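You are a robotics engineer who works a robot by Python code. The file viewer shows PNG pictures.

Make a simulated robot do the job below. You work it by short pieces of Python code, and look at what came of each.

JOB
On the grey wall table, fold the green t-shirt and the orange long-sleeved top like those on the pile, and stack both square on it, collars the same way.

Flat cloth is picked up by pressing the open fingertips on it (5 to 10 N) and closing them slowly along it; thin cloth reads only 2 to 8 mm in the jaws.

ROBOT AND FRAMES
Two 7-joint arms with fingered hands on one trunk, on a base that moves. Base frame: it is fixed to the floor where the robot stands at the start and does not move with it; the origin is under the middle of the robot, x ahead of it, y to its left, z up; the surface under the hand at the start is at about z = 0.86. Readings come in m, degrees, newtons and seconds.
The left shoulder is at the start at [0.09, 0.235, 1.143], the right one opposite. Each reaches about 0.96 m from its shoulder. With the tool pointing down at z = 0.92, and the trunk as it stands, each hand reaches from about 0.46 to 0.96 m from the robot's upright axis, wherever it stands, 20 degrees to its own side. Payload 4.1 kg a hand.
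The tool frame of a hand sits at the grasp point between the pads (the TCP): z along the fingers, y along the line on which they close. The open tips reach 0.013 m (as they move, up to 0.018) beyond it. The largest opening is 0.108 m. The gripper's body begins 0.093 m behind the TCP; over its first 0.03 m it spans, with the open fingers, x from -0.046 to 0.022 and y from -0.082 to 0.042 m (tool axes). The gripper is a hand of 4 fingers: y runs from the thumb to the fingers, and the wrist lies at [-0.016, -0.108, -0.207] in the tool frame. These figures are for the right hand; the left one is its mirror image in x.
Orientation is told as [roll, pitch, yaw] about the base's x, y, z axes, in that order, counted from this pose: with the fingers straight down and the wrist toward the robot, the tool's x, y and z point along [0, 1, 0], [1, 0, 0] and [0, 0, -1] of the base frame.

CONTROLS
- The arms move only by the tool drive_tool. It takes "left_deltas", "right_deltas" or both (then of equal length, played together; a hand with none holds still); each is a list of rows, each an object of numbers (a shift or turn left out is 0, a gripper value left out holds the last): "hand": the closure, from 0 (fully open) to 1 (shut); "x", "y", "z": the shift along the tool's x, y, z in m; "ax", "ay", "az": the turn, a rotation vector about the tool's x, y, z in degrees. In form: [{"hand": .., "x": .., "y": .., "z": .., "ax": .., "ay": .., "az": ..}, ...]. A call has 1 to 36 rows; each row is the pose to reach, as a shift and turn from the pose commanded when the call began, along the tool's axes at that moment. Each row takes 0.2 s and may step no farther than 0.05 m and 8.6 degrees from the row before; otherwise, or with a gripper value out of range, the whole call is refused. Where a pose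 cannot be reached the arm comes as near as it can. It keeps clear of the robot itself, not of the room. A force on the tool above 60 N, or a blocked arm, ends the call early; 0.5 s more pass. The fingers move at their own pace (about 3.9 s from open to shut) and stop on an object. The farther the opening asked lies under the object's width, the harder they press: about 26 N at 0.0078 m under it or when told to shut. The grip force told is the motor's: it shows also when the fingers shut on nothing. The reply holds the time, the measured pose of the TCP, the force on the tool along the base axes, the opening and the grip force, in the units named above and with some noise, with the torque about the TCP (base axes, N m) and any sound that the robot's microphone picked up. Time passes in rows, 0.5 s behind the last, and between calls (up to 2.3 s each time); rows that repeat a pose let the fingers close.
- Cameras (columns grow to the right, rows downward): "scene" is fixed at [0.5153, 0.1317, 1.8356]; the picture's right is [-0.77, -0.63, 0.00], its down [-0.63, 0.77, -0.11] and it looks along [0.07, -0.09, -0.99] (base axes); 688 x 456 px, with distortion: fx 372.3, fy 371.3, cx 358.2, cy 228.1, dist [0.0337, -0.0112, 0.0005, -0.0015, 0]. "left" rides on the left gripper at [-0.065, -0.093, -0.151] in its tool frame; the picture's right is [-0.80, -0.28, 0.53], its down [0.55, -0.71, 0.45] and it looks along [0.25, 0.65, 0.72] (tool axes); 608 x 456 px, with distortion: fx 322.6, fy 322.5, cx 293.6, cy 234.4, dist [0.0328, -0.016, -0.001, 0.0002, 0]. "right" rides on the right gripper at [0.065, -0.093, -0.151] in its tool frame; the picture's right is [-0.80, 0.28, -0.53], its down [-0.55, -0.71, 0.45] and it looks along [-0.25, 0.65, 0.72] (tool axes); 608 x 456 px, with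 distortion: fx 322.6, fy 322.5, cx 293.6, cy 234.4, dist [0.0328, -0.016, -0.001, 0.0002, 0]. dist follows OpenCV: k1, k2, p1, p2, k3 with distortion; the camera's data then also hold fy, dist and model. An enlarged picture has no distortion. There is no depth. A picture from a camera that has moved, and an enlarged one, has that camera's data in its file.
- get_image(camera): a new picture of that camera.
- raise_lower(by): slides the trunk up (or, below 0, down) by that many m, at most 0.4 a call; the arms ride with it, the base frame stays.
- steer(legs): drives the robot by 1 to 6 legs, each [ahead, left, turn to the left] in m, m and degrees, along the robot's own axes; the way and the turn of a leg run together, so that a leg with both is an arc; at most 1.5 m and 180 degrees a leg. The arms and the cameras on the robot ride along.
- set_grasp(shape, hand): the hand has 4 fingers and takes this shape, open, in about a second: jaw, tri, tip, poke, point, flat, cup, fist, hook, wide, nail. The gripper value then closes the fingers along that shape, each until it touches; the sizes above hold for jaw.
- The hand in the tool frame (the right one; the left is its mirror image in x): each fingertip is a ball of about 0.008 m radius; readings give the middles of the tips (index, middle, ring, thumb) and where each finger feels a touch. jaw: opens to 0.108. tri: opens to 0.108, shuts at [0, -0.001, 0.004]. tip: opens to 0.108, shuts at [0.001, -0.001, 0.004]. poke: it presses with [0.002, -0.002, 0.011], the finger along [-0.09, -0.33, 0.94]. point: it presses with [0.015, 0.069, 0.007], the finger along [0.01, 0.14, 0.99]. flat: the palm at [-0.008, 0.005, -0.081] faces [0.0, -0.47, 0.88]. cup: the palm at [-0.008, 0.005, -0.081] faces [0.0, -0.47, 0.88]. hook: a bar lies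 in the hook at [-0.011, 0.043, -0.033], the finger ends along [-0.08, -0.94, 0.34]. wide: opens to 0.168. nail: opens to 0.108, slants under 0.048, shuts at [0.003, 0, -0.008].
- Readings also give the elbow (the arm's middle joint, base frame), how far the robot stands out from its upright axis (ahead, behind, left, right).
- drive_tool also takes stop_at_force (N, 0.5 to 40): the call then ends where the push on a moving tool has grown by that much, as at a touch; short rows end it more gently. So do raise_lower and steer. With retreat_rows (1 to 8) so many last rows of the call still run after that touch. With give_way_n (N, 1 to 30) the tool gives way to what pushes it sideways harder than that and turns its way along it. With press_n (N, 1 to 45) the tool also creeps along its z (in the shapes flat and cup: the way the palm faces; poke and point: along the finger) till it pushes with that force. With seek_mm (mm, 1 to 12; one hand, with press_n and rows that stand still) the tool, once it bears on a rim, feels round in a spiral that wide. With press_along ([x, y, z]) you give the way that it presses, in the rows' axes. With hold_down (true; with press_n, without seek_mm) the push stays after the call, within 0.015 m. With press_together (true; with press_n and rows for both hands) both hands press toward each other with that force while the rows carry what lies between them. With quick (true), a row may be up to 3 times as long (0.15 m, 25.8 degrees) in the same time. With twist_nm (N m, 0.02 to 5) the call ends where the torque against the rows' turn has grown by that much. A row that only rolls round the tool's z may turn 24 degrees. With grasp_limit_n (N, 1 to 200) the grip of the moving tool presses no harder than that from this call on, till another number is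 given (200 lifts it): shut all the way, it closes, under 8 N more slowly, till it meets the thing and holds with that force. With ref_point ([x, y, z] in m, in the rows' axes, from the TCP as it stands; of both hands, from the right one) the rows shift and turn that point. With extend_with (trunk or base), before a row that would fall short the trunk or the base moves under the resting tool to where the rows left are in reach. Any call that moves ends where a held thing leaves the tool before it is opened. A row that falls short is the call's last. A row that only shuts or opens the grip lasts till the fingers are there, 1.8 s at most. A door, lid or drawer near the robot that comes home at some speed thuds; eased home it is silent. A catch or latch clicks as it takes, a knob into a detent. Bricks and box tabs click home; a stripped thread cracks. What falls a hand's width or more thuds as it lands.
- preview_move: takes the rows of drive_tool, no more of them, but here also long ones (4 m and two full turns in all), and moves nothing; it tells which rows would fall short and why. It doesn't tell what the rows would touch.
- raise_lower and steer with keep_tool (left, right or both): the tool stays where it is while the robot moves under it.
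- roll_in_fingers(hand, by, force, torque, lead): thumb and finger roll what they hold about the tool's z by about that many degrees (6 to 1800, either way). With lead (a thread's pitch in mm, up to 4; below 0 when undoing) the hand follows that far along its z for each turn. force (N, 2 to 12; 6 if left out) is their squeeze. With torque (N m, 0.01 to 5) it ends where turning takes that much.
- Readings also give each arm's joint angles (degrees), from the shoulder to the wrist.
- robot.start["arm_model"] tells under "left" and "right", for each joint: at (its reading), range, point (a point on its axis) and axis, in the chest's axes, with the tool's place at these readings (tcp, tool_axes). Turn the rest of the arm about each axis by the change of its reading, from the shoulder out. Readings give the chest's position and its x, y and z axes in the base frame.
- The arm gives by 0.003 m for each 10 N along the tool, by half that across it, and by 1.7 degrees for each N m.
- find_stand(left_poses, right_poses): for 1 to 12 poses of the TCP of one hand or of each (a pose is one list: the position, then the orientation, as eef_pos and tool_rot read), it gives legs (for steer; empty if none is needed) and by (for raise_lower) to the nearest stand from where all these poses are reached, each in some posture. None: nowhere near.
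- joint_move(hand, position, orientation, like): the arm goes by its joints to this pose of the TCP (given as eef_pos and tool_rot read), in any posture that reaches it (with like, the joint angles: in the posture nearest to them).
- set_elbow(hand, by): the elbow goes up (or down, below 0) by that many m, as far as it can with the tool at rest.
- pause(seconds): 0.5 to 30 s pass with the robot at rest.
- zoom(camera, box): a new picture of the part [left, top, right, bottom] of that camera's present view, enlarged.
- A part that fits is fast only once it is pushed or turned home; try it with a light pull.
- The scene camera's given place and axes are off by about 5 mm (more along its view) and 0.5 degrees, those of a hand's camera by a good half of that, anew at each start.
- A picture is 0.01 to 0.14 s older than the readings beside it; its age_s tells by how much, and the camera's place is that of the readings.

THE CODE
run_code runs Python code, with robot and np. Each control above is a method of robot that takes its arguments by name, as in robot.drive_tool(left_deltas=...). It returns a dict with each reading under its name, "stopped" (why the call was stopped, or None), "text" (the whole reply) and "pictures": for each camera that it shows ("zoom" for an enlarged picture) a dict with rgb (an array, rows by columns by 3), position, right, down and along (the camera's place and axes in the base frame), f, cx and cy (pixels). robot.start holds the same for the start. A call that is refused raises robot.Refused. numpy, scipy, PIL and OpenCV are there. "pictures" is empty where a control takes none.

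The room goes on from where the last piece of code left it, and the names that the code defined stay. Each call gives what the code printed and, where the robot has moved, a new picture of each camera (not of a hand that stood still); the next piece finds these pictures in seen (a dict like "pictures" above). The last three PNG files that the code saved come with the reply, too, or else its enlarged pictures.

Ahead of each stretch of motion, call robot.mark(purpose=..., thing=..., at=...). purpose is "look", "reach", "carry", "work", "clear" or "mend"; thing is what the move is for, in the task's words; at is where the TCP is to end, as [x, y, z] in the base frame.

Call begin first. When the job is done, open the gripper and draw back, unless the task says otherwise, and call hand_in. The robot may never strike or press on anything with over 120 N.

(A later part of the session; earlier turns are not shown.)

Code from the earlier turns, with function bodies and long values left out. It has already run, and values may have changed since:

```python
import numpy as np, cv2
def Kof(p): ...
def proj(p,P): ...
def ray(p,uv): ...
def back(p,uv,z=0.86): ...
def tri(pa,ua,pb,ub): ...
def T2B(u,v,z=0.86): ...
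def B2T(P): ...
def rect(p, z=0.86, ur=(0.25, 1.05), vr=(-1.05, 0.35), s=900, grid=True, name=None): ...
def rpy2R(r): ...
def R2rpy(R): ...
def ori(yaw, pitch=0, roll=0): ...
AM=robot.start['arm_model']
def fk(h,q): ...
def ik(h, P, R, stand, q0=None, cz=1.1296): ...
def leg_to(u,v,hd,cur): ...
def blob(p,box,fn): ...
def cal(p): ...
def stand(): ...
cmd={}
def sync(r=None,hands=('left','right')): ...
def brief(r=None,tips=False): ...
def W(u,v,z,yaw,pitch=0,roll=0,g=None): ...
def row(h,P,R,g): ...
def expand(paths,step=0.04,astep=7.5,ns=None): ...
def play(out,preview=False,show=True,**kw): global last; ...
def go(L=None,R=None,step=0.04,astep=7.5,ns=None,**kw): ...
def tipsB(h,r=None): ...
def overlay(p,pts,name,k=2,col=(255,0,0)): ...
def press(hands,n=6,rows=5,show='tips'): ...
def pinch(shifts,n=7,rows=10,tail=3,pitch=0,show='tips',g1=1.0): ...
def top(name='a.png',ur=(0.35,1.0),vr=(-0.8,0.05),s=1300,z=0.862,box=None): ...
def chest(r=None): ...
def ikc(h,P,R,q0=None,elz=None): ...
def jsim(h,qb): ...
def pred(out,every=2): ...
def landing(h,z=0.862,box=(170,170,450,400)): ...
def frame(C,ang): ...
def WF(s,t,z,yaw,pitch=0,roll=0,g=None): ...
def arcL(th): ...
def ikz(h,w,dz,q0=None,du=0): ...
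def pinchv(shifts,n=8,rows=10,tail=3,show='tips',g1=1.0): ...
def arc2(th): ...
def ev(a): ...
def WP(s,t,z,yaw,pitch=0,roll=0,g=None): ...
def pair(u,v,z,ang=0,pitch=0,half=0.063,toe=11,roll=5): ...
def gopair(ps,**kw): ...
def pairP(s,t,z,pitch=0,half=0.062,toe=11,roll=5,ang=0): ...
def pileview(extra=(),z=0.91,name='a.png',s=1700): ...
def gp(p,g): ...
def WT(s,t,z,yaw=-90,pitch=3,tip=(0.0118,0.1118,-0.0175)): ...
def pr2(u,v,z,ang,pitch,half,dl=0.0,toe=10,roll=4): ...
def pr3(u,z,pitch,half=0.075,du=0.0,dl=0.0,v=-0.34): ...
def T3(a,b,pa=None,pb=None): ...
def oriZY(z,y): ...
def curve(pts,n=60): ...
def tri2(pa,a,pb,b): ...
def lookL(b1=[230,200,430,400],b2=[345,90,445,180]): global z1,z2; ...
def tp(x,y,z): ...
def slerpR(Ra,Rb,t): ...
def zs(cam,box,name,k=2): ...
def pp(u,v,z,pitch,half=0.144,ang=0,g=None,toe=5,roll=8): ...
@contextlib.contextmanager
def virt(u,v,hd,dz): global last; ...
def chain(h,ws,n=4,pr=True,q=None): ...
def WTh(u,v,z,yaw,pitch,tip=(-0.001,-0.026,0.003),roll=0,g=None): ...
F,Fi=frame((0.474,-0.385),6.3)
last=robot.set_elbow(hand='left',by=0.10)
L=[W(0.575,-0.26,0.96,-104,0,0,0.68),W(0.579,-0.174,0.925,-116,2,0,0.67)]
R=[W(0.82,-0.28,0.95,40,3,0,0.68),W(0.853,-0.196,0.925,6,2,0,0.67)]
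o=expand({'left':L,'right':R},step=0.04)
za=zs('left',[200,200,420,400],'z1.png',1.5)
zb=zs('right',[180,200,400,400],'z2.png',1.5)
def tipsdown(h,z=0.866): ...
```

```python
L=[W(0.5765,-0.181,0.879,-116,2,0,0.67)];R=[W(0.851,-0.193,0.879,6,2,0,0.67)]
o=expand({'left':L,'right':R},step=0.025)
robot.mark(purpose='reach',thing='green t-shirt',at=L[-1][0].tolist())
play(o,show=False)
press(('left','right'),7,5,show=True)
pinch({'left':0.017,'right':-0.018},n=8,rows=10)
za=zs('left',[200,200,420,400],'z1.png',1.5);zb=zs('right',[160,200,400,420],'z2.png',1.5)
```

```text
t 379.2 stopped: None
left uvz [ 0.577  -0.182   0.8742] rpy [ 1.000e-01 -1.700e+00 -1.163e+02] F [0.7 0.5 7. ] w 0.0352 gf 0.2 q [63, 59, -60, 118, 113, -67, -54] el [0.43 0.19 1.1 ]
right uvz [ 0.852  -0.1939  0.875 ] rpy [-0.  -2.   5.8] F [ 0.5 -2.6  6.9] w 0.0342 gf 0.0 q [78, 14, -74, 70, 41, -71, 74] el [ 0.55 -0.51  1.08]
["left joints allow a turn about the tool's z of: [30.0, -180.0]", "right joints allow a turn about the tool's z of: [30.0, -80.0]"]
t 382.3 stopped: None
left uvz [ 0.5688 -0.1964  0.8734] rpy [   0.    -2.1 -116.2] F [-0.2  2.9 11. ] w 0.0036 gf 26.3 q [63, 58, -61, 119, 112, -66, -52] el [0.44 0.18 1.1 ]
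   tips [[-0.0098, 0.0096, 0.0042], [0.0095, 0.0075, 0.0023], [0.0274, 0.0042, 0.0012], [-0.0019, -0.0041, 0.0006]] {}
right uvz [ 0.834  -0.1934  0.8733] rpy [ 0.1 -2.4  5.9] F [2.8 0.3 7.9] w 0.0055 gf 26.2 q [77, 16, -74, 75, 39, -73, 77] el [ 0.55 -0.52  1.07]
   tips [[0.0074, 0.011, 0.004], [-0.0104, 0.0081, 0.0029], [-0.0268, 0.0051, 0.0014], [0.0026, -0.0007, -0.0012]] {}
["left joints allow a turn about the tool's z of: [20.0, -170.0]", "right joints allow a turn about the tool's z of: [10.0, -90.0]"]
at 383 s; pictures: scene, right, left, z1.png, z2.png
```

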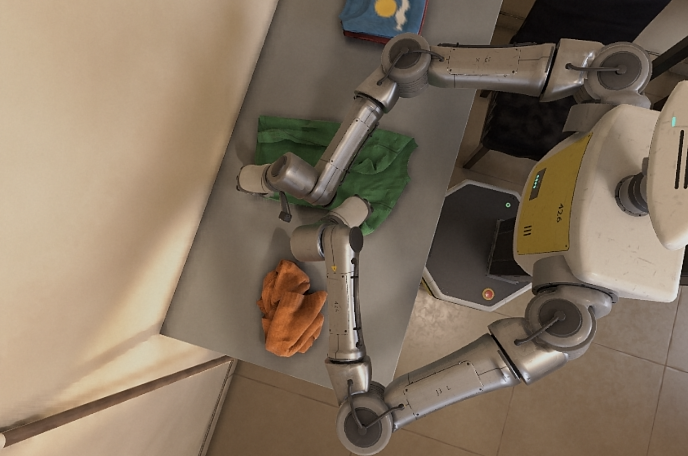

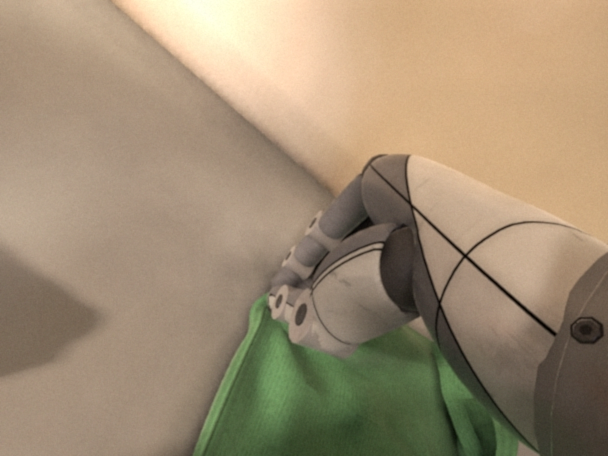

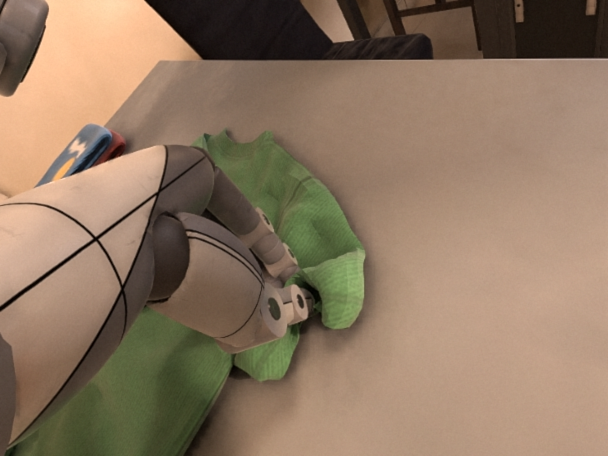

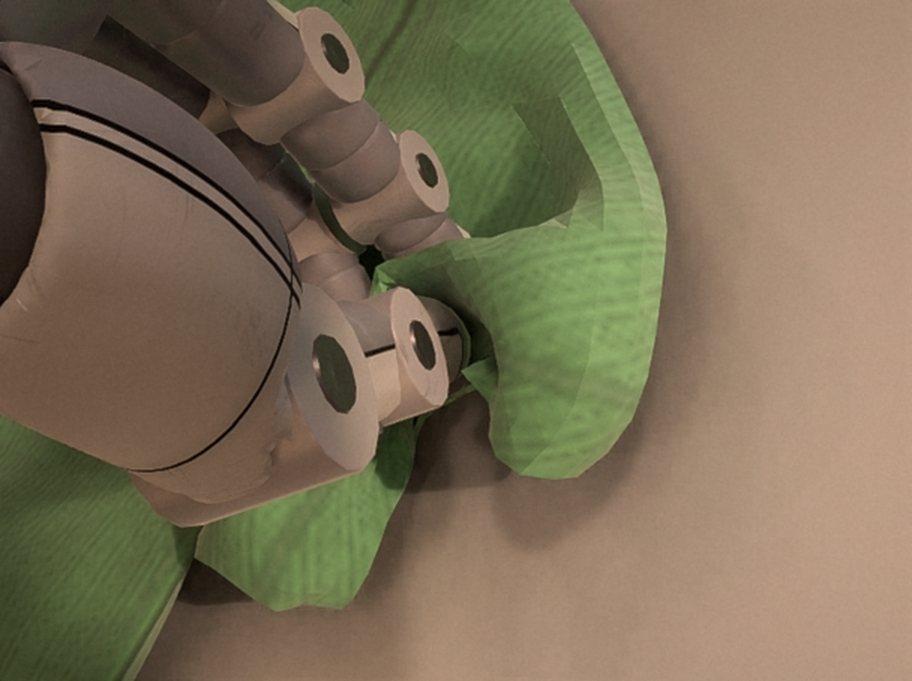

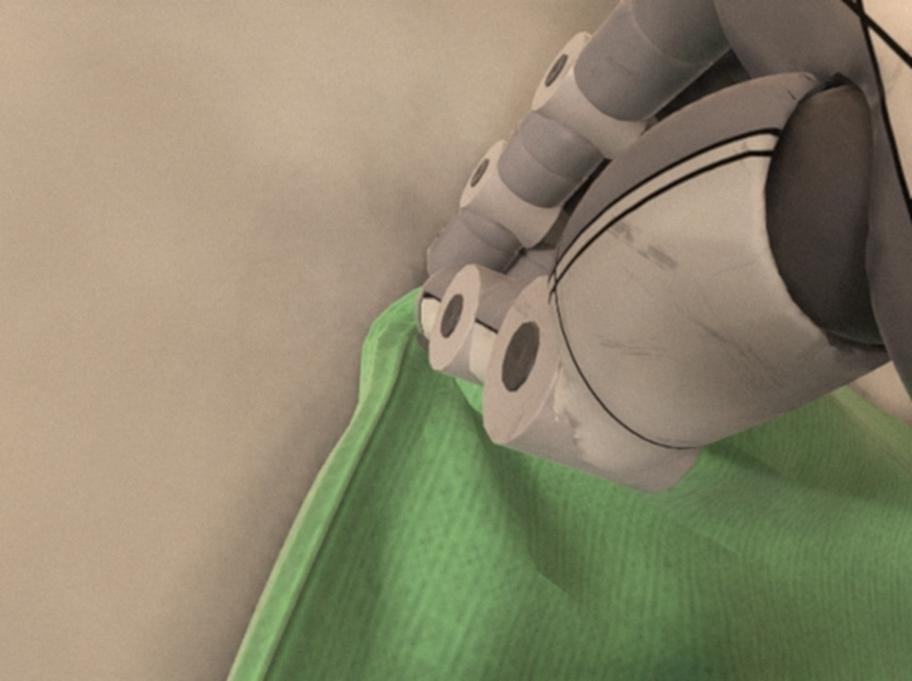

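```python
print(Fi(B2T(cmd['left'][0])[0]),Fi(B2T(cmd['right'][0])[0]))
R=[WF(0.384,0.151,0.890,6,2,6),WF(0.388,0.138,0.915,6,2,15),WF(0.390,0.112,0.934,6,2,25),WF(0.391,0.085,0.938,6,2,34),WF(0.391,0.062,0.930,6,2,41),WF(0.391,0.046,0.917,6,2,45),WF(0.391,0.036,0.905,6,2,46)]
L=[WF(0.117,0.185,0.895,-114,0),WF(0.118,0.168,0.935,-106,-3),WF(0.118,0.130,0.965,-96,-8),WF(0.118,0.085,0.972,-86,-13),WF(0.118,0.042,0.958,-76,-18),WF(0.118,0.012,0.932,-68,-22),WF(0.118,-0.006,0.907,-62,-25)]
o=expand({'left':L,'right':R},step=0.03,astep=7);pred(o,4)
robot.mark(purpose='work',thing='green t-shirt',at=L[-1][0].tolist())
play(o)
za=zs('left',[160,120,560,440],'z1.png',1.7);zb=zs('right',[60,150,460,456],'z2.png',1.7)
top('a.png',ur=(0.40,0.96),vr=(-0.62,-0.05))
```

```text
(np.float64(0.1149157845322447), np.float64(0.17709432135571282)) (np.float64(0.37887436212738196), np.float64(0.1509195374224705))
left 0 [ 0.57  -0.188  0.895] [ 65.  59. -60. 120. 112. -67. -48.] 0.0 [0.43 0.19 1.12]
left 4 [ 0.577 -0.243  0.965] [ 76.  55. -62. 125. 100. -67. -13.] 0.0 [0.47 0.15 1.16]
left 8 [ 0.587 -0.33   0.958] [ 84.  39. -70. 119.  86. -73.  20.] 0.0 [0.52 0.05 1.17]
left 12 [ 0.592 -0.378  0.907] [ 85.  28. -76. 110.  81. -77.  35.] 0.0 [ 0.54 -0.02  1.15]
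right 0 [ 0.839 -0.193  0.89 ] [ 76.  17. -71.  75.  41. -69.  76.] 0.0 [ 0.55 -0.53  1.07]
right 4 [ 0.849 -0.231  0.934] [ 69.  28. -61.  85.  46. -59.  76.] 0.0 [ 0.54 -0.61  1.06]
right 8 [ 0.856 -0.28   0.93 ] [ 60.  34. -54.  88.  53. -45.  73.] 0.0 [ 0.51 -0.67  1.02]
right 12 [ 0.859 -0.306  0.905] [ 56.  36. -52.  87.  57. -39.  68.] 0.0 [ 0.5  -0.69  1.  ]
t 386.6 stopped: None
left uvz [ 0.5938 -0.3784  0.9024] rpy [ -0.   25.3 -61.7] F [ 2.7 -0.7  0.6] w 0.0006 gf 26.6 q [87, 29, -78, 111, 81, -75, 37] el [ 0.54 -0.02  1.16]
right uvz [ 0.8594 -0.309   0.9   ] rpy [45.8 -1.6  5.8] F [ 0.5 -1.8  1.1] w 0.0055 gf 25.6 q [56, 36, -52, 88, 56, -40, 69] el [ 0.5 -0.7  1. ]
["left joints allow a turn about the tool's z of: [50.0, -90.0]", "right joints allow a turn about the tool's z of: [110.0, -20.0]"]
at 387 s; pictures: scene, right, left, z1.png, z2.png, a.png
```

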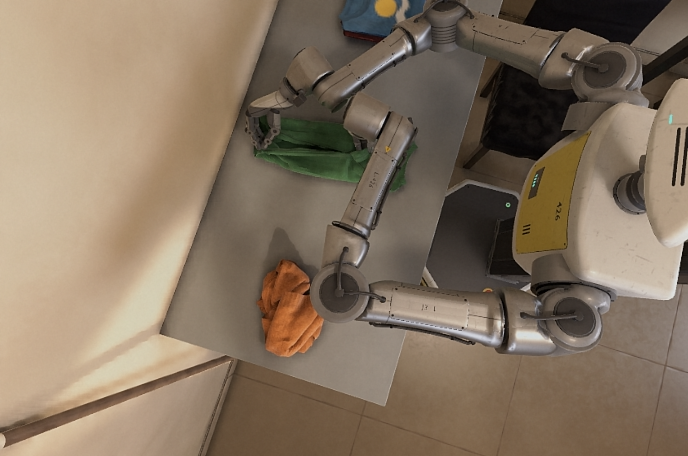

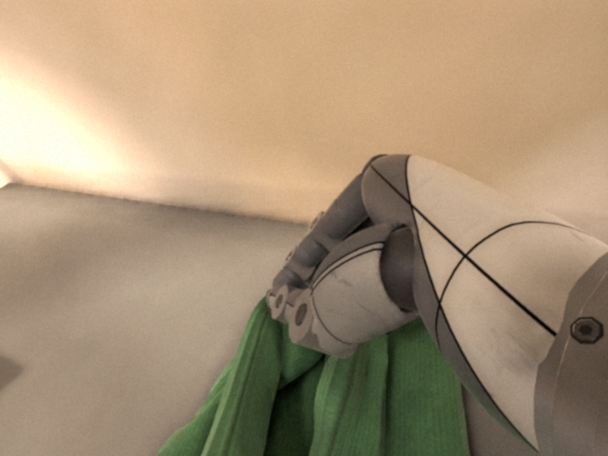

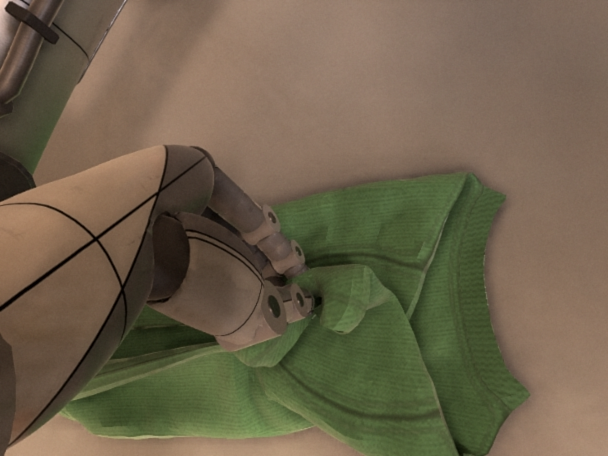

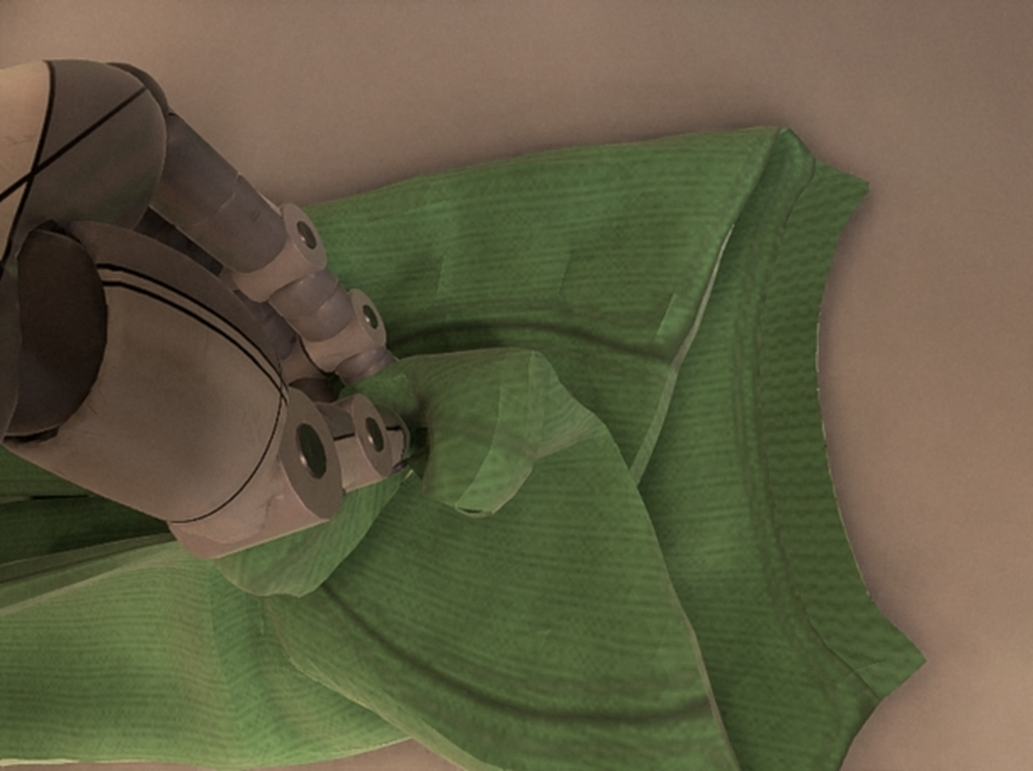

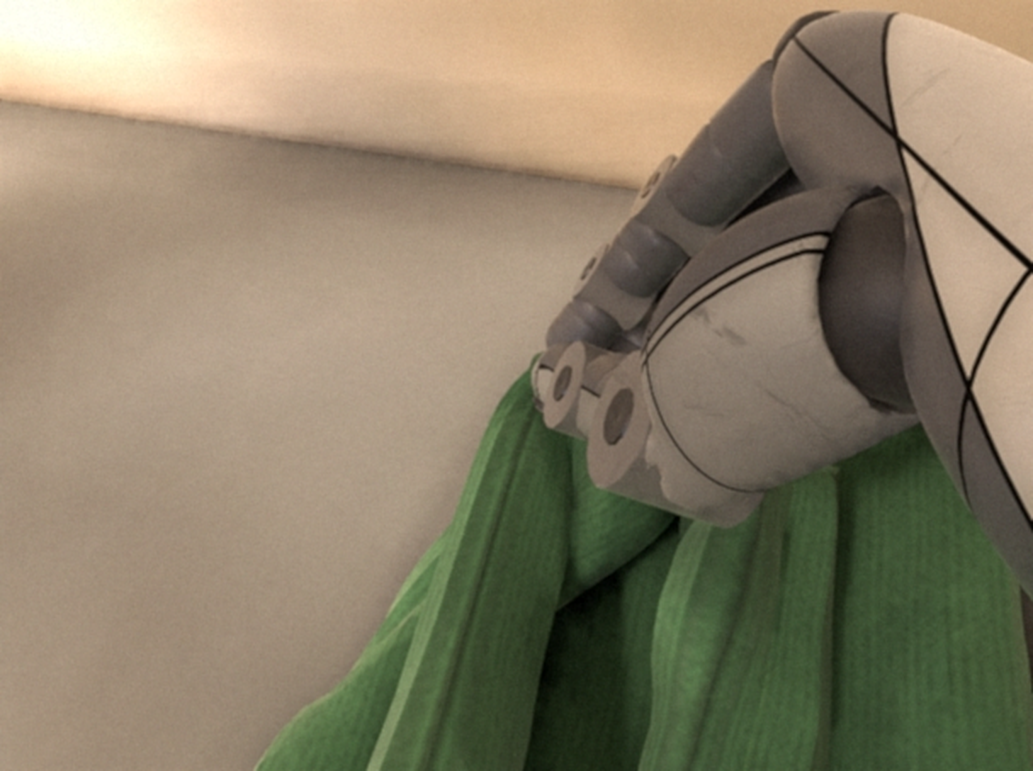

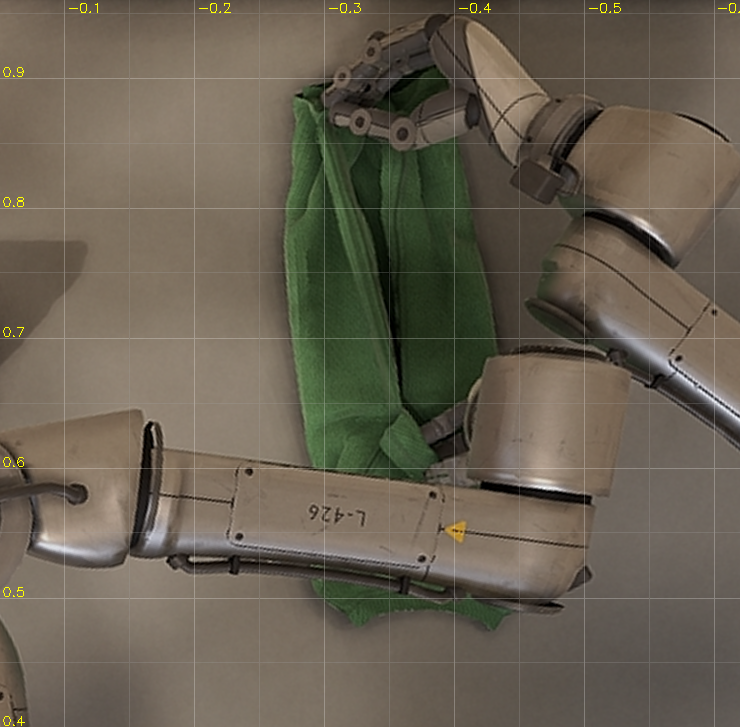

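```python
F,Fi=frame((0.48,-0.375),7.0)
for p in [(0.5,-0.448),(0.7,-0.433),(0.85,-0.405),(0.5,-0.29),(0.62,-0.285),(0.75,-0.27),(0.88,-0.277)]: print(p,np.round(Fi(p),3))
print(Fi(B2T(cmd['right'][0])[0]),Fi(B2T(cmd['left'][0])[0]))
for ez in (None,1.06,1.12):
    q=None
    for w in [WF(0.386,0.04,0.925,6,2,55),WF(0.386,0.06,0.935,6,0,70),WF(0.386,0.065,0.935,6,0,85)]:
        q,e,er,el=ikc('right',w[0],w[1],q0=q,elz=ez)
    print(ez,q.round(0),round(e,3),round(er,1),el.round(2))
    c,Rb=chest();print([B2T(Rb@p+c)[0].round(3).tolist() for p in fk('right',q)[2][3:]])
print(AM['right']['range'])
```

```text
(0.5, -0.448) [ 0.011 -0.075]
(0.7, -0.433) [ 0.211 -0.084]
(0.85, -0.405) [ 0.364 -0.075]
(0.5, -0.29) [0.03  0.082]
(0.62, -0.285) [0.15  0.072]
(0.75, -0.27) [0.281 0.071]
(0.88, -0.277) [0.409 0.049]
(np.float64(0.38423666122340633), np.float64(0.02202622052521226)) (np.float64(0.11074392127102252), np.float64(-0.0166354037725042))
None [ 46.  25. -33.  80.  91. -26.  43.] 0.0 0.0 [ 0.47 -0.65  0.92]
[[0.47, -0.651, 0.921], [0.566, -0.597, 0.926], [0.769, -0.481, 0.937], [0.798, -0.434, 0.933]]
1.06 [ 68.  39. -85.  80.  77.  17.  90.] 0.0 0.0 [ 0.53 -0.69  1.06]
[[0.525, -0.69, 1.059], [0.603, -0.625, 1.015], [0.769, -0.481, 0.937], [0.798, -0.434, 0.933]]
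1.12 [  79.   38. -103.   80.   92.   29.   87.] 0.0 0.0 [ 0.54 -0.67  1.12]
[[0.544, -0.668, 1.118], [0.617, -0.608, 1.061], [0.769, -0.481, 0.937], [0.798, -0.434, 0.933]]
[[-66.0, 170.0], [-23.0, 147.0], [-147.0, 147.0], [2.0, 144.0], [-164.0, 164.0], [-115.0, 115.0], [-172.0, 172.0]]
at 387 s; pictures: none, as the robot has not moved
```

```python
for ez in (1.10,1.16):
    q,e,er,el=ikc('right',*cmd['right'],elz=ez);print('start',q.round(0),el.round(2))
    R=[WF(0.386,0.035,0.922,6,2,52),WF(0.386,0.058,0.936,6,0,66),WF(0.386,0.064,0.938,6,0,76),WF(0.386,0.058,0.935,6,0,84)]
    o=expand({'right':R},step=0.02,astep=5)
    for w in o['right']:
        q,e,er,el=ikc('right',w[0],w[1],q0=q);print(q.round(0),round(e,3),el.round(2))
```

```text
start [ 72.  44. -82.  87.  53. -19.  92.] [ 0.52 -0.71  1.1 ]
[ 71.  44. -81.  87.  54. -17.  93.] 0.0 [ 0.52 -0.71  1.09]
[ 71.  44. -80.  87.  55. -15.  93.] 0.0 [ 0.52 -0.71  1.09]
[ 70.  43. -79.  86.  56. -12.  94.] 0.0 [ 0.52 -0.71  1.08]
[ 69.  42. -78.  85.  58.  -9.  95.] 0.0 [ 0.52 -0.71  1.07]
[ 67.  42. -77.  85.  59.  -6.  95.] 0.0 [ 0.52 -0.71  1.07]
[ 66.  41. -76.  84.  60.  -3.  95.] 0.0 [ 0.52 -0.7   1.06]
[ 65.  40. -76.  83.  61.  -0.  95.] 0.0 [ 0.52 -0.7   1.05]
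[ 64.  40. -76.  82.  61.   3.  96.] 0.0 [ 0.52 -0.7   1.04]
[ 64.  39. -77.  81.  62.   8.  97.] 0.0 [ 0.52 -0.7   1.04]
[ 63.  39. -79.  79.  63.  13.  99.] 0.0 [ 0.51 -0.7   1.03]
start [  81.   45. -100.   84.   31.   -6.  125.] [ 0.53 -0.7   1.14]
[ 79.  45. -98.  83.  30.  -5. 125.] 0.0 [ 0.53 -0.71  1.14]
[ 78.  45. -95.  83.  30.  -4. 125.] 0.0 [ 0.53 -0.71  1.13]
[ 75.  44. -91.  82.  30.  -2. 126.] 0.0 [ 0.53 -0.71  1.11]
[ 72.  43. -88.  81.  31.  -0. 126.] 0.0 [ 0.53 -0.71  1.09]
[ 69.  42. -84.  80.  31.   1. 126.] 0.0 [ 0.52 -0.7   1.07]
[ 67.  41. -81.  79.  31.   3. 125.] 0.0 [ 0.52 -0.7   1.06]
[ 64.  40. -78.  78.  31.   5. 125.] 0.0 [ 0.52 -0.7   1.04]
[ 62.  38. -76.  77.  31.   6. 124.] 0.0 [ 0.51 -0.7   1.03]
[ 60.  37. -73.  76.  32.   9. 123.] 0.0 [ 0.51 -0.69  1.01]
[ 58.  36. -71.  74.  33.  13. 122.] 0.0 [ 0.5  -0.69  1.  ]
at 387 s; pictures: none, as the robot has not moved
```

```python
robot.mark(purpose='work',thing='green t-shirt',at=WF(0.386,0.06,0.935,0)[0].tolist())
last=robot.set_elbow(hand='right',by=0.10);brief()
R=[WF(0.387,0.035,0.922,6,2,52),WF(0.388,0.062,0.936,6,0,64),WF(0.388,0.072,0.938,6,0,74),WF(0.388,0.068,0.934,6,0,80)]
o=expand({'right':R},step=0.02,astep=5);pred(o,4)
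if last['right_elbow'][2]>1.07:
    play(o)
    zb=zs('right',[60,150,460,456],'z2.png',1.7);zc=zs('scene',[235,95,365,195],'z3.png',2)
```

```text
t 388.2 stopped: None
left uvz [ 0.5939 -0.3787  0.9021] rpy [  0.   25.4 -61.7] F [ 2.4 -0.1  0.1] w 0.0006 gf 26.1 q [87, 29, -78, 111, 81, -75, 37] el [ 0.54 -0.02  1.16]
right uvz [ 0.8597 -0.309   0.8998] rpy [45.8 -1.7  5.7] F [ 0.7 -1.6  1.1] w 0.0055 gf 25.5 q [71, 45, -82, 88, 52, -20, 93] el [ 0.52 -0.72  1.1 ]
right 0 [ 0.859 -0.3    0.914] [ 71.  44. -81.  87.  54. -17.  93.] 0.0 [ 0.52 -0.71  1.09]
right 4 [ 0.858 -0.266  0.936] [ 68.  41. -77.  85.  59.  -8.  95.] 0.0 [ 0.52 -0.7   1.07]
right 8 [ 0.857 -0.258  0.936] [ 64.  39. -76.  81.  61.   4.  96.] 0.0 [ 0.52 -0.69  1.04]
right 9 [ 0.857 -0.26   0.934] [ 64.  38. -77.  80.  62.   8.  97.] 0.0 [ 0.52 -0.69  1.04]
t 390.8 stopped: None
left uvz [ 0.5941 -0.3784  0.9023] rpy [ -0.   25.3 -61.7] F [3.1 0.7 0.1] w 0.0006 gf 26.0 q [87, 29, -78, 111, 81, -75, 37] el [ 0.54 -0.02  1.16]
right uvz [ 0.8581 -0.263   0.9289] rpy [80.1  0.2  5.9] F [ 0.3 -2.8  1.6] w 0.0055 gf 25.9 q [63, 39, -76, 81, 64, 7, 94] el [ 0.51 -0.7   1.03]
["right joints allow a turn about the tool's z of: [100.0, -60.0]"]
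at 391 s; pictures: scene, right, z2.png, z3.png
```

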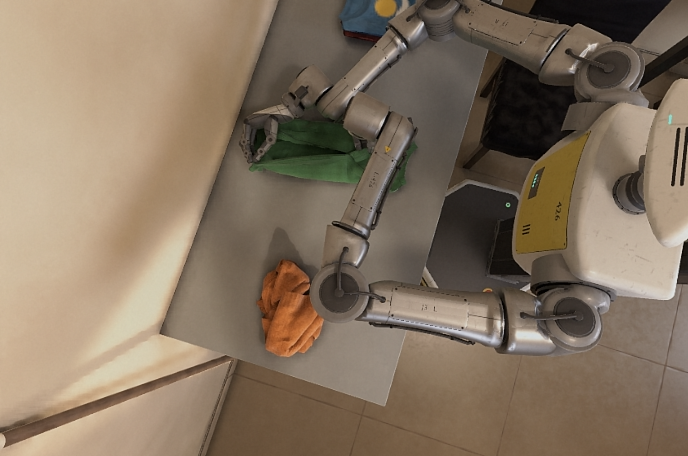

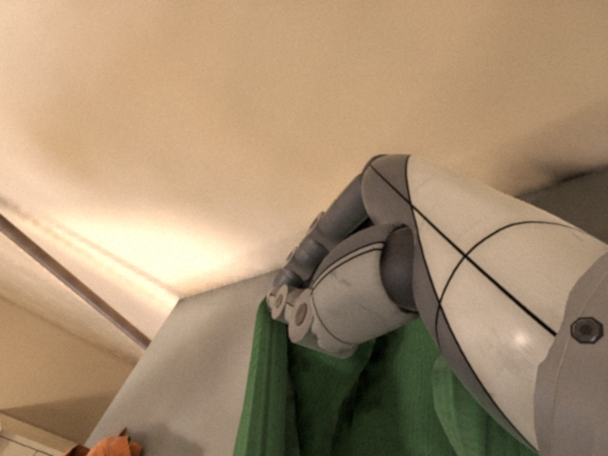

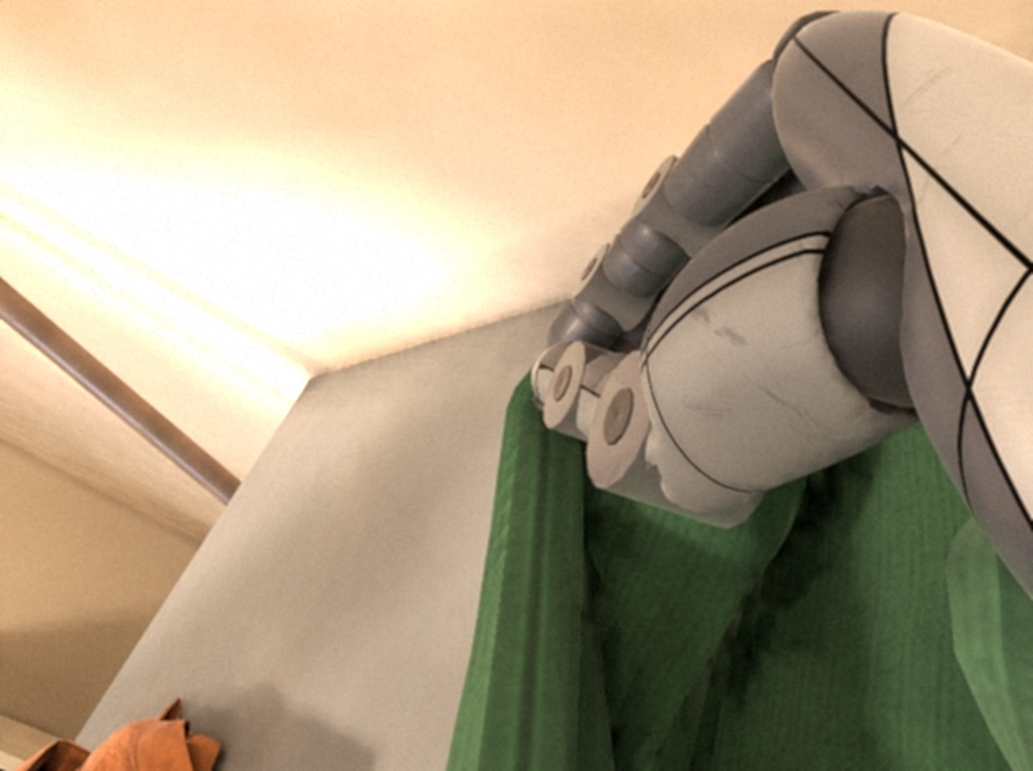

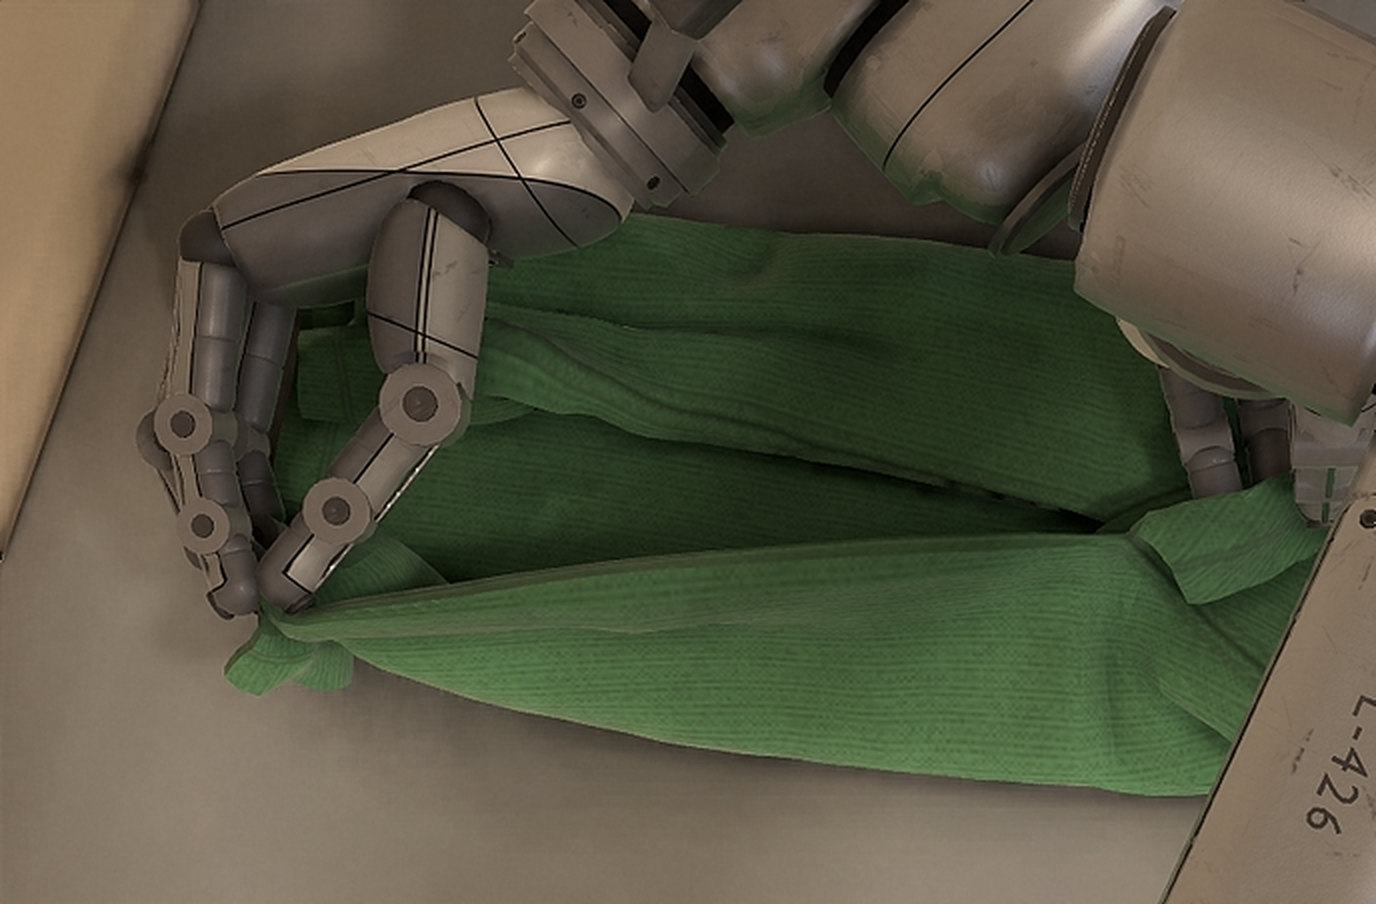

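```python
R=[WF(0.389,0.058,0.934,6,0,81),WF(0.391,0.050,0.933,6,0,82,0.9),WF(0.394,0.044,0.933,6,0,82,0.8),WF(0.396,0.036,0.933,6,0,82,0.72),WF(0.396,0.020,0.934,6,0,81,0.70),WF(0.394,-0.005,0.942,6,0,76,0.70),WF(0.385,-0.04,0.96,6,0,62,0.70),WF(0.37,-0.10,0.985,8,0,40,0.68),WF(0.36,-0.14,0.99,10,0,20,0.68)]
L=[WF(0.112,-0.017,0.906,-62,-25),WF(0.113,-0.020,0.904,-62,-24,0,0.88),WF(0.116,-0.028,0.903,-62,-21,0,0.76),WF(0.122,-0.042,0.903,-62,-17,0,0.70),WF(0.128,-0.058,0.905,-62,-13,0,0.70),WF(0.134,-0.070,0.922,-60,-8,0,0.70),WF(0.15,-0.04,0.96,-50,-2,0,0.70),WF(0.20,0.08,0.985,-35,2,0,0.68),WF(0.24,0.17,0.99,-22,4,0,0.68)]
o=expand({'left':L,'right':R},step=0.04,astep=8);pred(o,4)
robot.mark(purpose='clear',thing='green t-shirt',at=R[-1][0].tolist())
play(o)
top('a.png',ur=(0.40,0.96),vr=(-0.62,-0.05),s=1700)
```

```text
left 0 [ 0.593 -0.378  0.906] [ 87.  29. -78. 111.  82. -75.  36.] 0.0 [ 0.55 -0.02  1.16]
left 4 [ 0.614 -0.417  0.905] [ 83.  28. -76. 111.  71. -67.  38.] 0.0 [ 0.54 -0.02  1.14]
left 8 [ 0.643 -0.365  0.966] [ 79.  39. -70. 121.  59. -69.  54.] 0.0 [0.52 0.06 1.14]
left 12 [ 0.678 -0.24   0.987] [ 74.  55. -66. 127.  55. -69.  60.] 0.0 [0.47 0.15 1.14]
left 14 [ 0.697 -0.177  0.99 ] [ 71.  62. -64. 127.  54. -69.  62.] 0.0 [0.44 0.19 1.15]
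right 0 [ 0.859 -0.27   0.934] [ 65.  39. -80.  80.  64.  11.  97.] 0.0 [ 0.52 -0.7   1.04]
right 4 [ 0.871 -0.307  0.934] [ 69.  42. -88.  77.  62.  19. 105.] 0.0 [ 0.52 -0.71  1.07]
right 8 [ 0.865 -0.383  0.966] [  88.   54. -110.   87.   56.   10.  111.] 0.0 [ 0.51 -0.74  1.2 ]
right 12 [ 0.858 -0.443  0.987] [ 112.   52. -140.   89.   50.   11.  118.] 0.0 [ 0.5  -0.7   1.32]
right 14 [ 0.854 -0.47   0.99 ] [ 121.   48. -146.   96.   83.    1.   83.] 0.002 [ 0.49 -0.67  1.37]
t 394.4 stopped: None
left uvz [ 0.6985 -0.1769  0.9866] rpy [  0.   -3.8 -22. ] F [-0.8 -1.3 -0.1] w 0.0339 gf 0.1 q [72, 62, -67, 128, 53, -67, 64] el [0.43 0.19 1.16]
right uvz [ 0.8556 -0.4717  0.9854] rpy [19.8  0.1  9.8] F [ 1.6 -0.4 -0.7] w 0.0327 gf 0.0 q [116, 51, -146, 86, 16, 11, 145] el [ 0.49 -0.69  1.35]
["left joints allow a turn about the tool's z of: [220.0, -110.0]", "right joints allow a turn about the tool's z of: [0.0, -80.0]"]
at 394 s; pictures: scene, right, left, a.png
```

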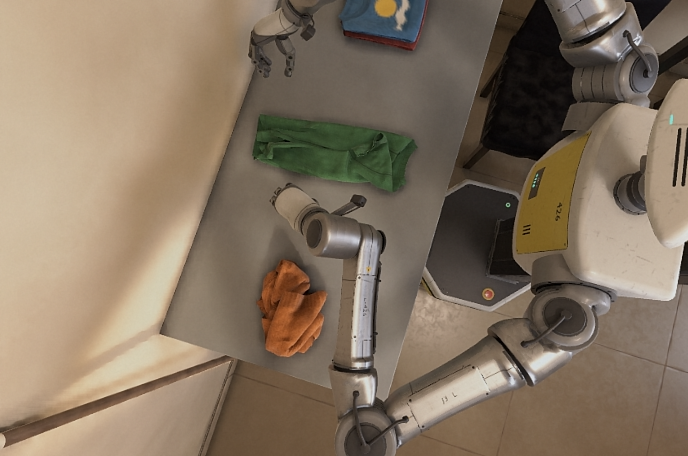

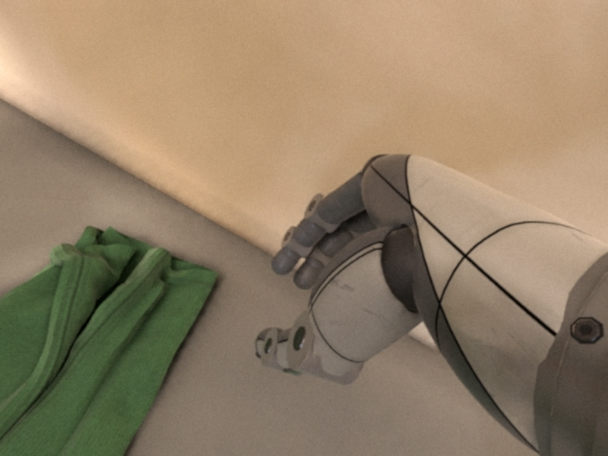

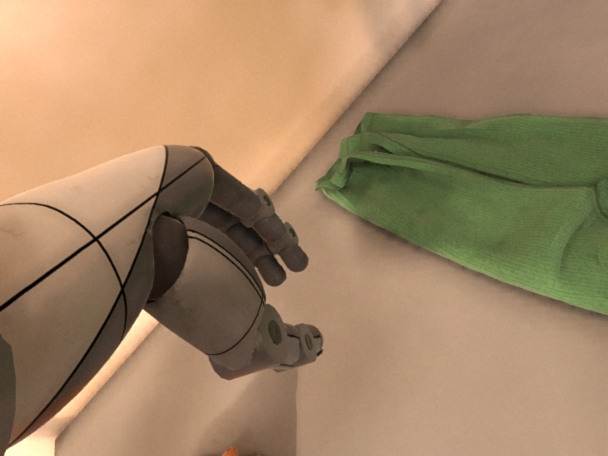

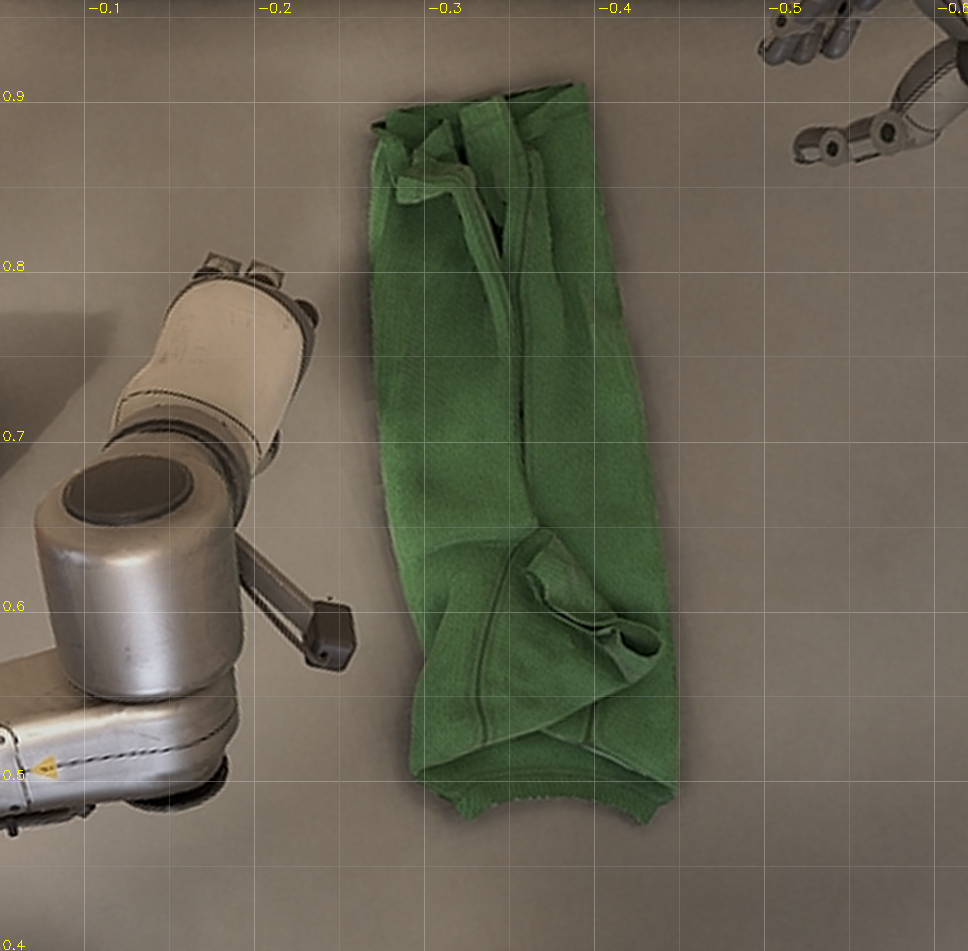

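```python
za=zs('left',[295,95,475,245],'z1.png',1.7);zb=zs('right',[0,200,240,400],'z2.png',1.7);zc=zs('scene',[240,105,330,180],'z3.png',2)
```

```text
at 394 s; pictures: z1.png, z2.png, z3.png
```

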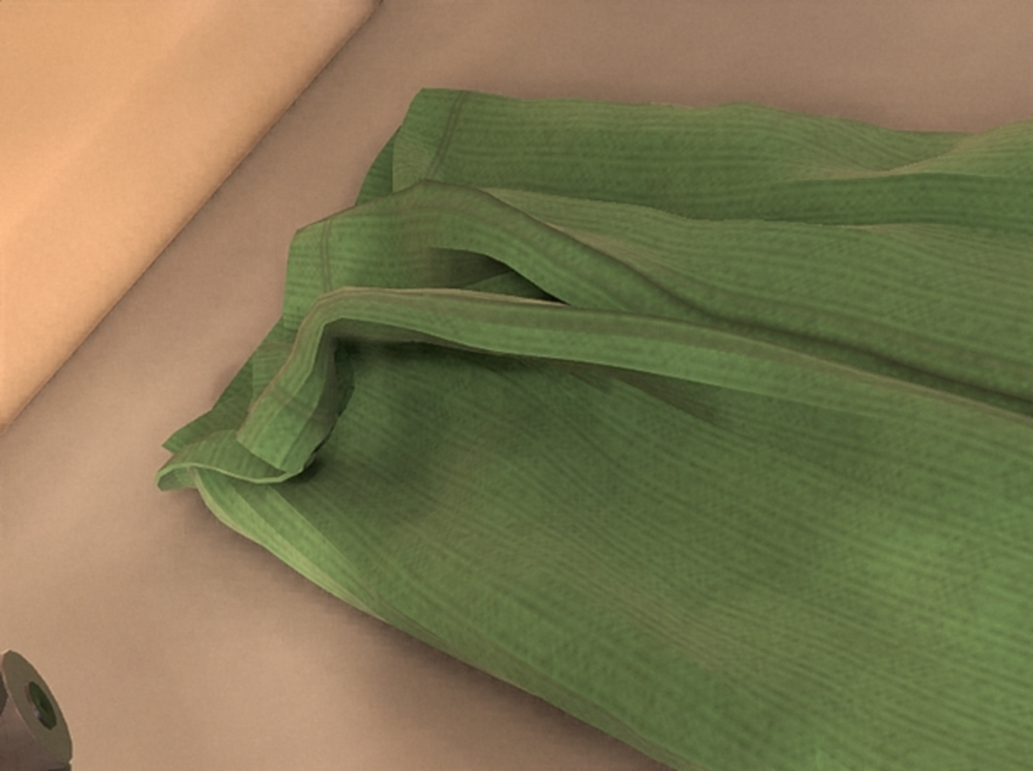

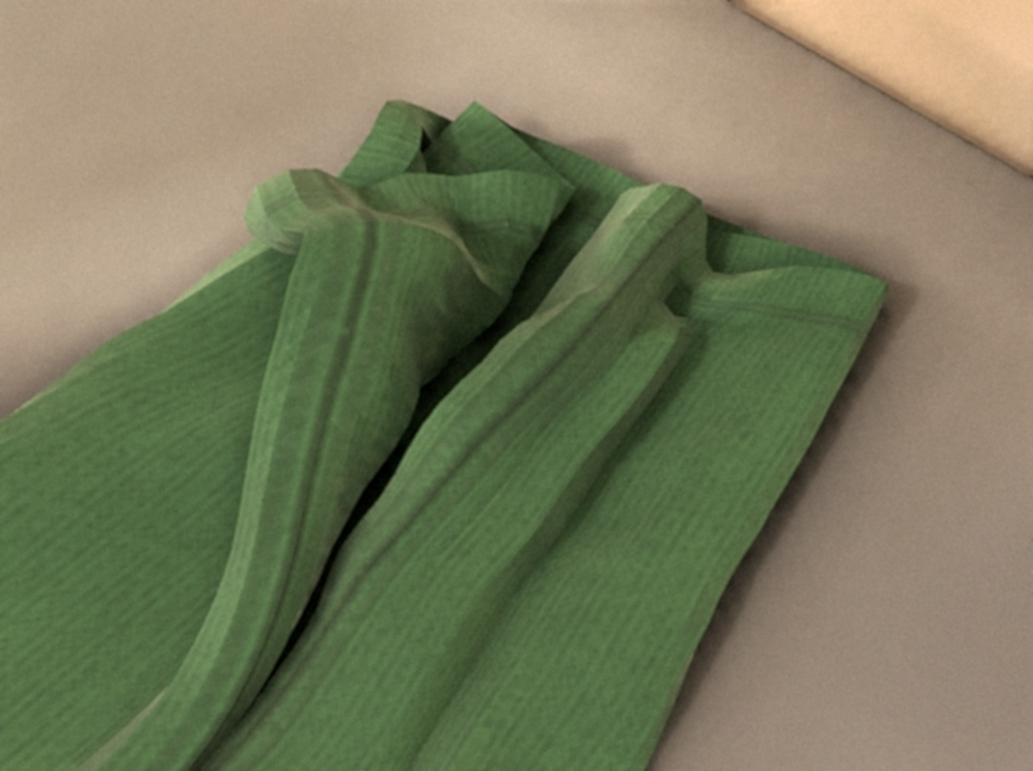

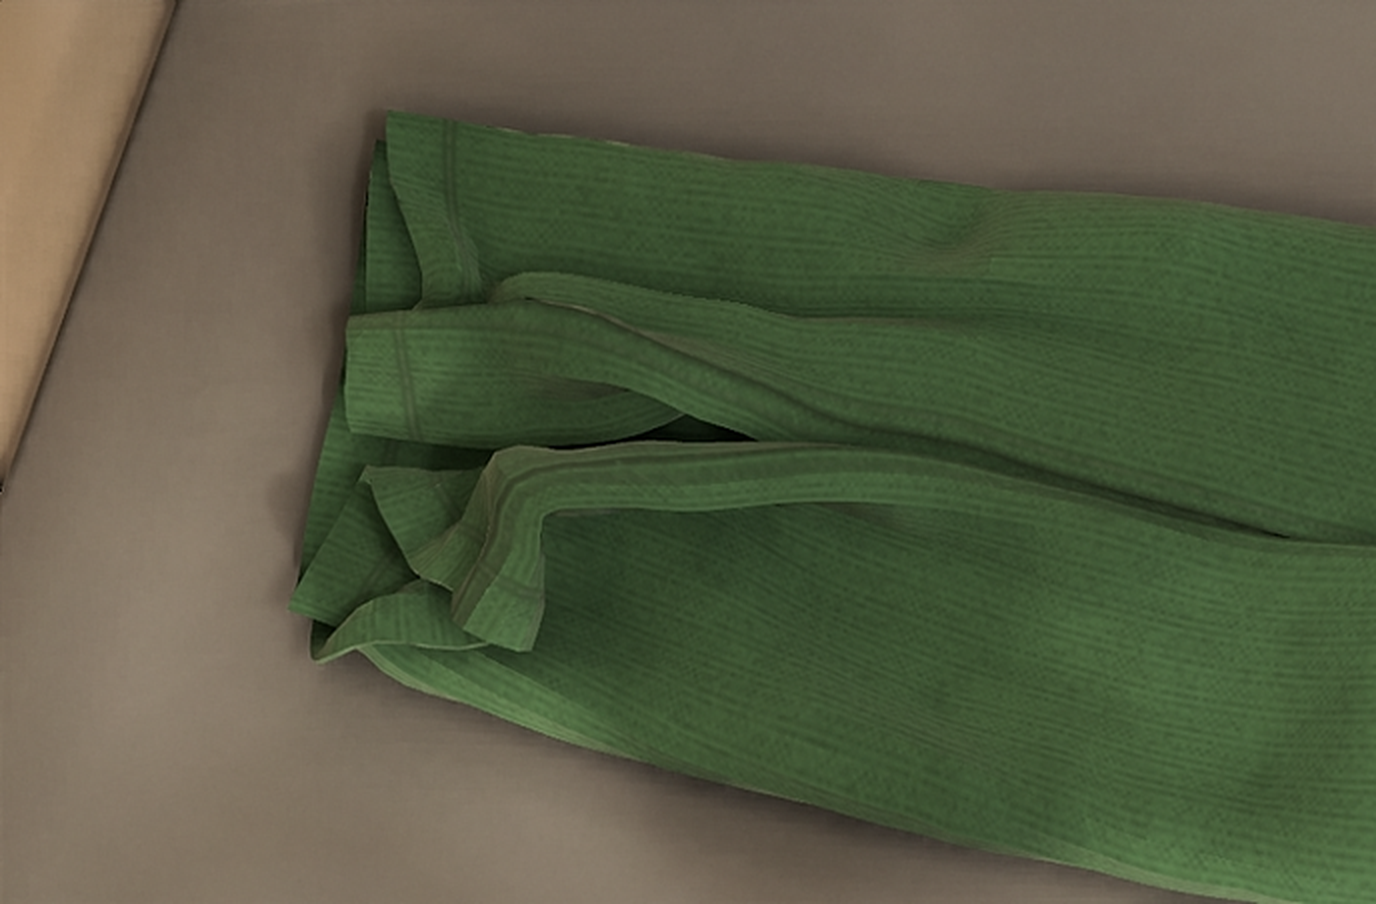

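```python
def T3b(pa,a,ka,pb,b,kb,nm=''):
    Pq,e=tri2(pa,np.array(a)/ka,pb,np.array(b)/kb);Pq=B2T(Pq)[0];print(nm,Pq.round(3),np.round(Fi(Pq),3),round(e,4));return Pq
zcc=cal(zc)
T3b(za,(300,472),1.7,zcc,(530,650),2,'tab near');T3b(za,(238,432),1.7,zcc,(452,617),2,'tab far');T3b(za,(330,320),1.7,zcc,(545,515),2,'knee inner');T3b(za,(335,290),1.7,zcc,(505,450),2,'knee')
T3b(za,(160,488),1.7,zcc,(315,660),2,'fold corner');T3b(za,(163,445),1.7,zcc,(290,607),2,'base pt');T3b(za,(420,90),1.7,zcc,(388,113),2,'right corner')
T3b(zb,(573,186),1.7,zcc,(368,467),2,'pleat');T3b(zb,(475,102),1.7,zcc,(290,607),2,'base pt');T3b(zb,(886,283),1.7,zcc,(388,113),2,'right corner');T3b(zb,(250,215),1.7,zcc,(530,650),2,'tab near');T3b(zb,(300,170),1.7,zcc,(452,617),2,'tab far')
T3b(zb,(250,215),1.7,za,(300,472),1.7,'tab near LR');T3b(zb,(300,170),1.7,za,(238,432),1.7,'tab far LR');T3b(zb,(886,283),1.7,za,(420,90),1.7,'right corner LR')
```

```text
tab near [ 0.829 -0.279  0.893] [0.358 0.052] 0.0053
tab far [ 0.846 -0.28   0.899] [0.375 0.05 ] 0.0045
knee inner [ 0.828 -0.303  0.915] [0.355 0.029] 0.0049
knee [ 0.845 -0.316  0.905] [0.369 0.014] 0.0028
fold corner [ 0.879 -0.267  0.877] [0.409 0.059] 0.0046
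base pt [ 0.888 -0.276  0.878] [0.417 0.048] 0.0045
right corner [ 0.904 -0.389  0.877] [ 0.419 -0.066] 0.003
pleat [ 0.888 -0.313  0.864] [0.412 0.012] 0.0014
base pt [ 0.893 -0.277  0.865] [0.422 0.047] 0.001
right corner [ 0.909 -0.393  0.863] [ 0.424 -0.07 ] 0.0003
tab near [ 0.834 -0.279  0.884] [0.363 0.052] 0.0031
tab far [ 0.849 -0.28   0.889] [0.378 0.05 ] 0.0015
tab near LR [ 0.834 -0.283  0.89 ] [0.362 0.048] 0.0013
tab far LR [ 0.847 -0.284  0.896] [0.376 0.046] 0.0036
right corner LR [ 0.906 -0.394  0.872] [ 0.421 -0.071] 0.0032
at 394 s; pictures: none, as the robot has not moved
```

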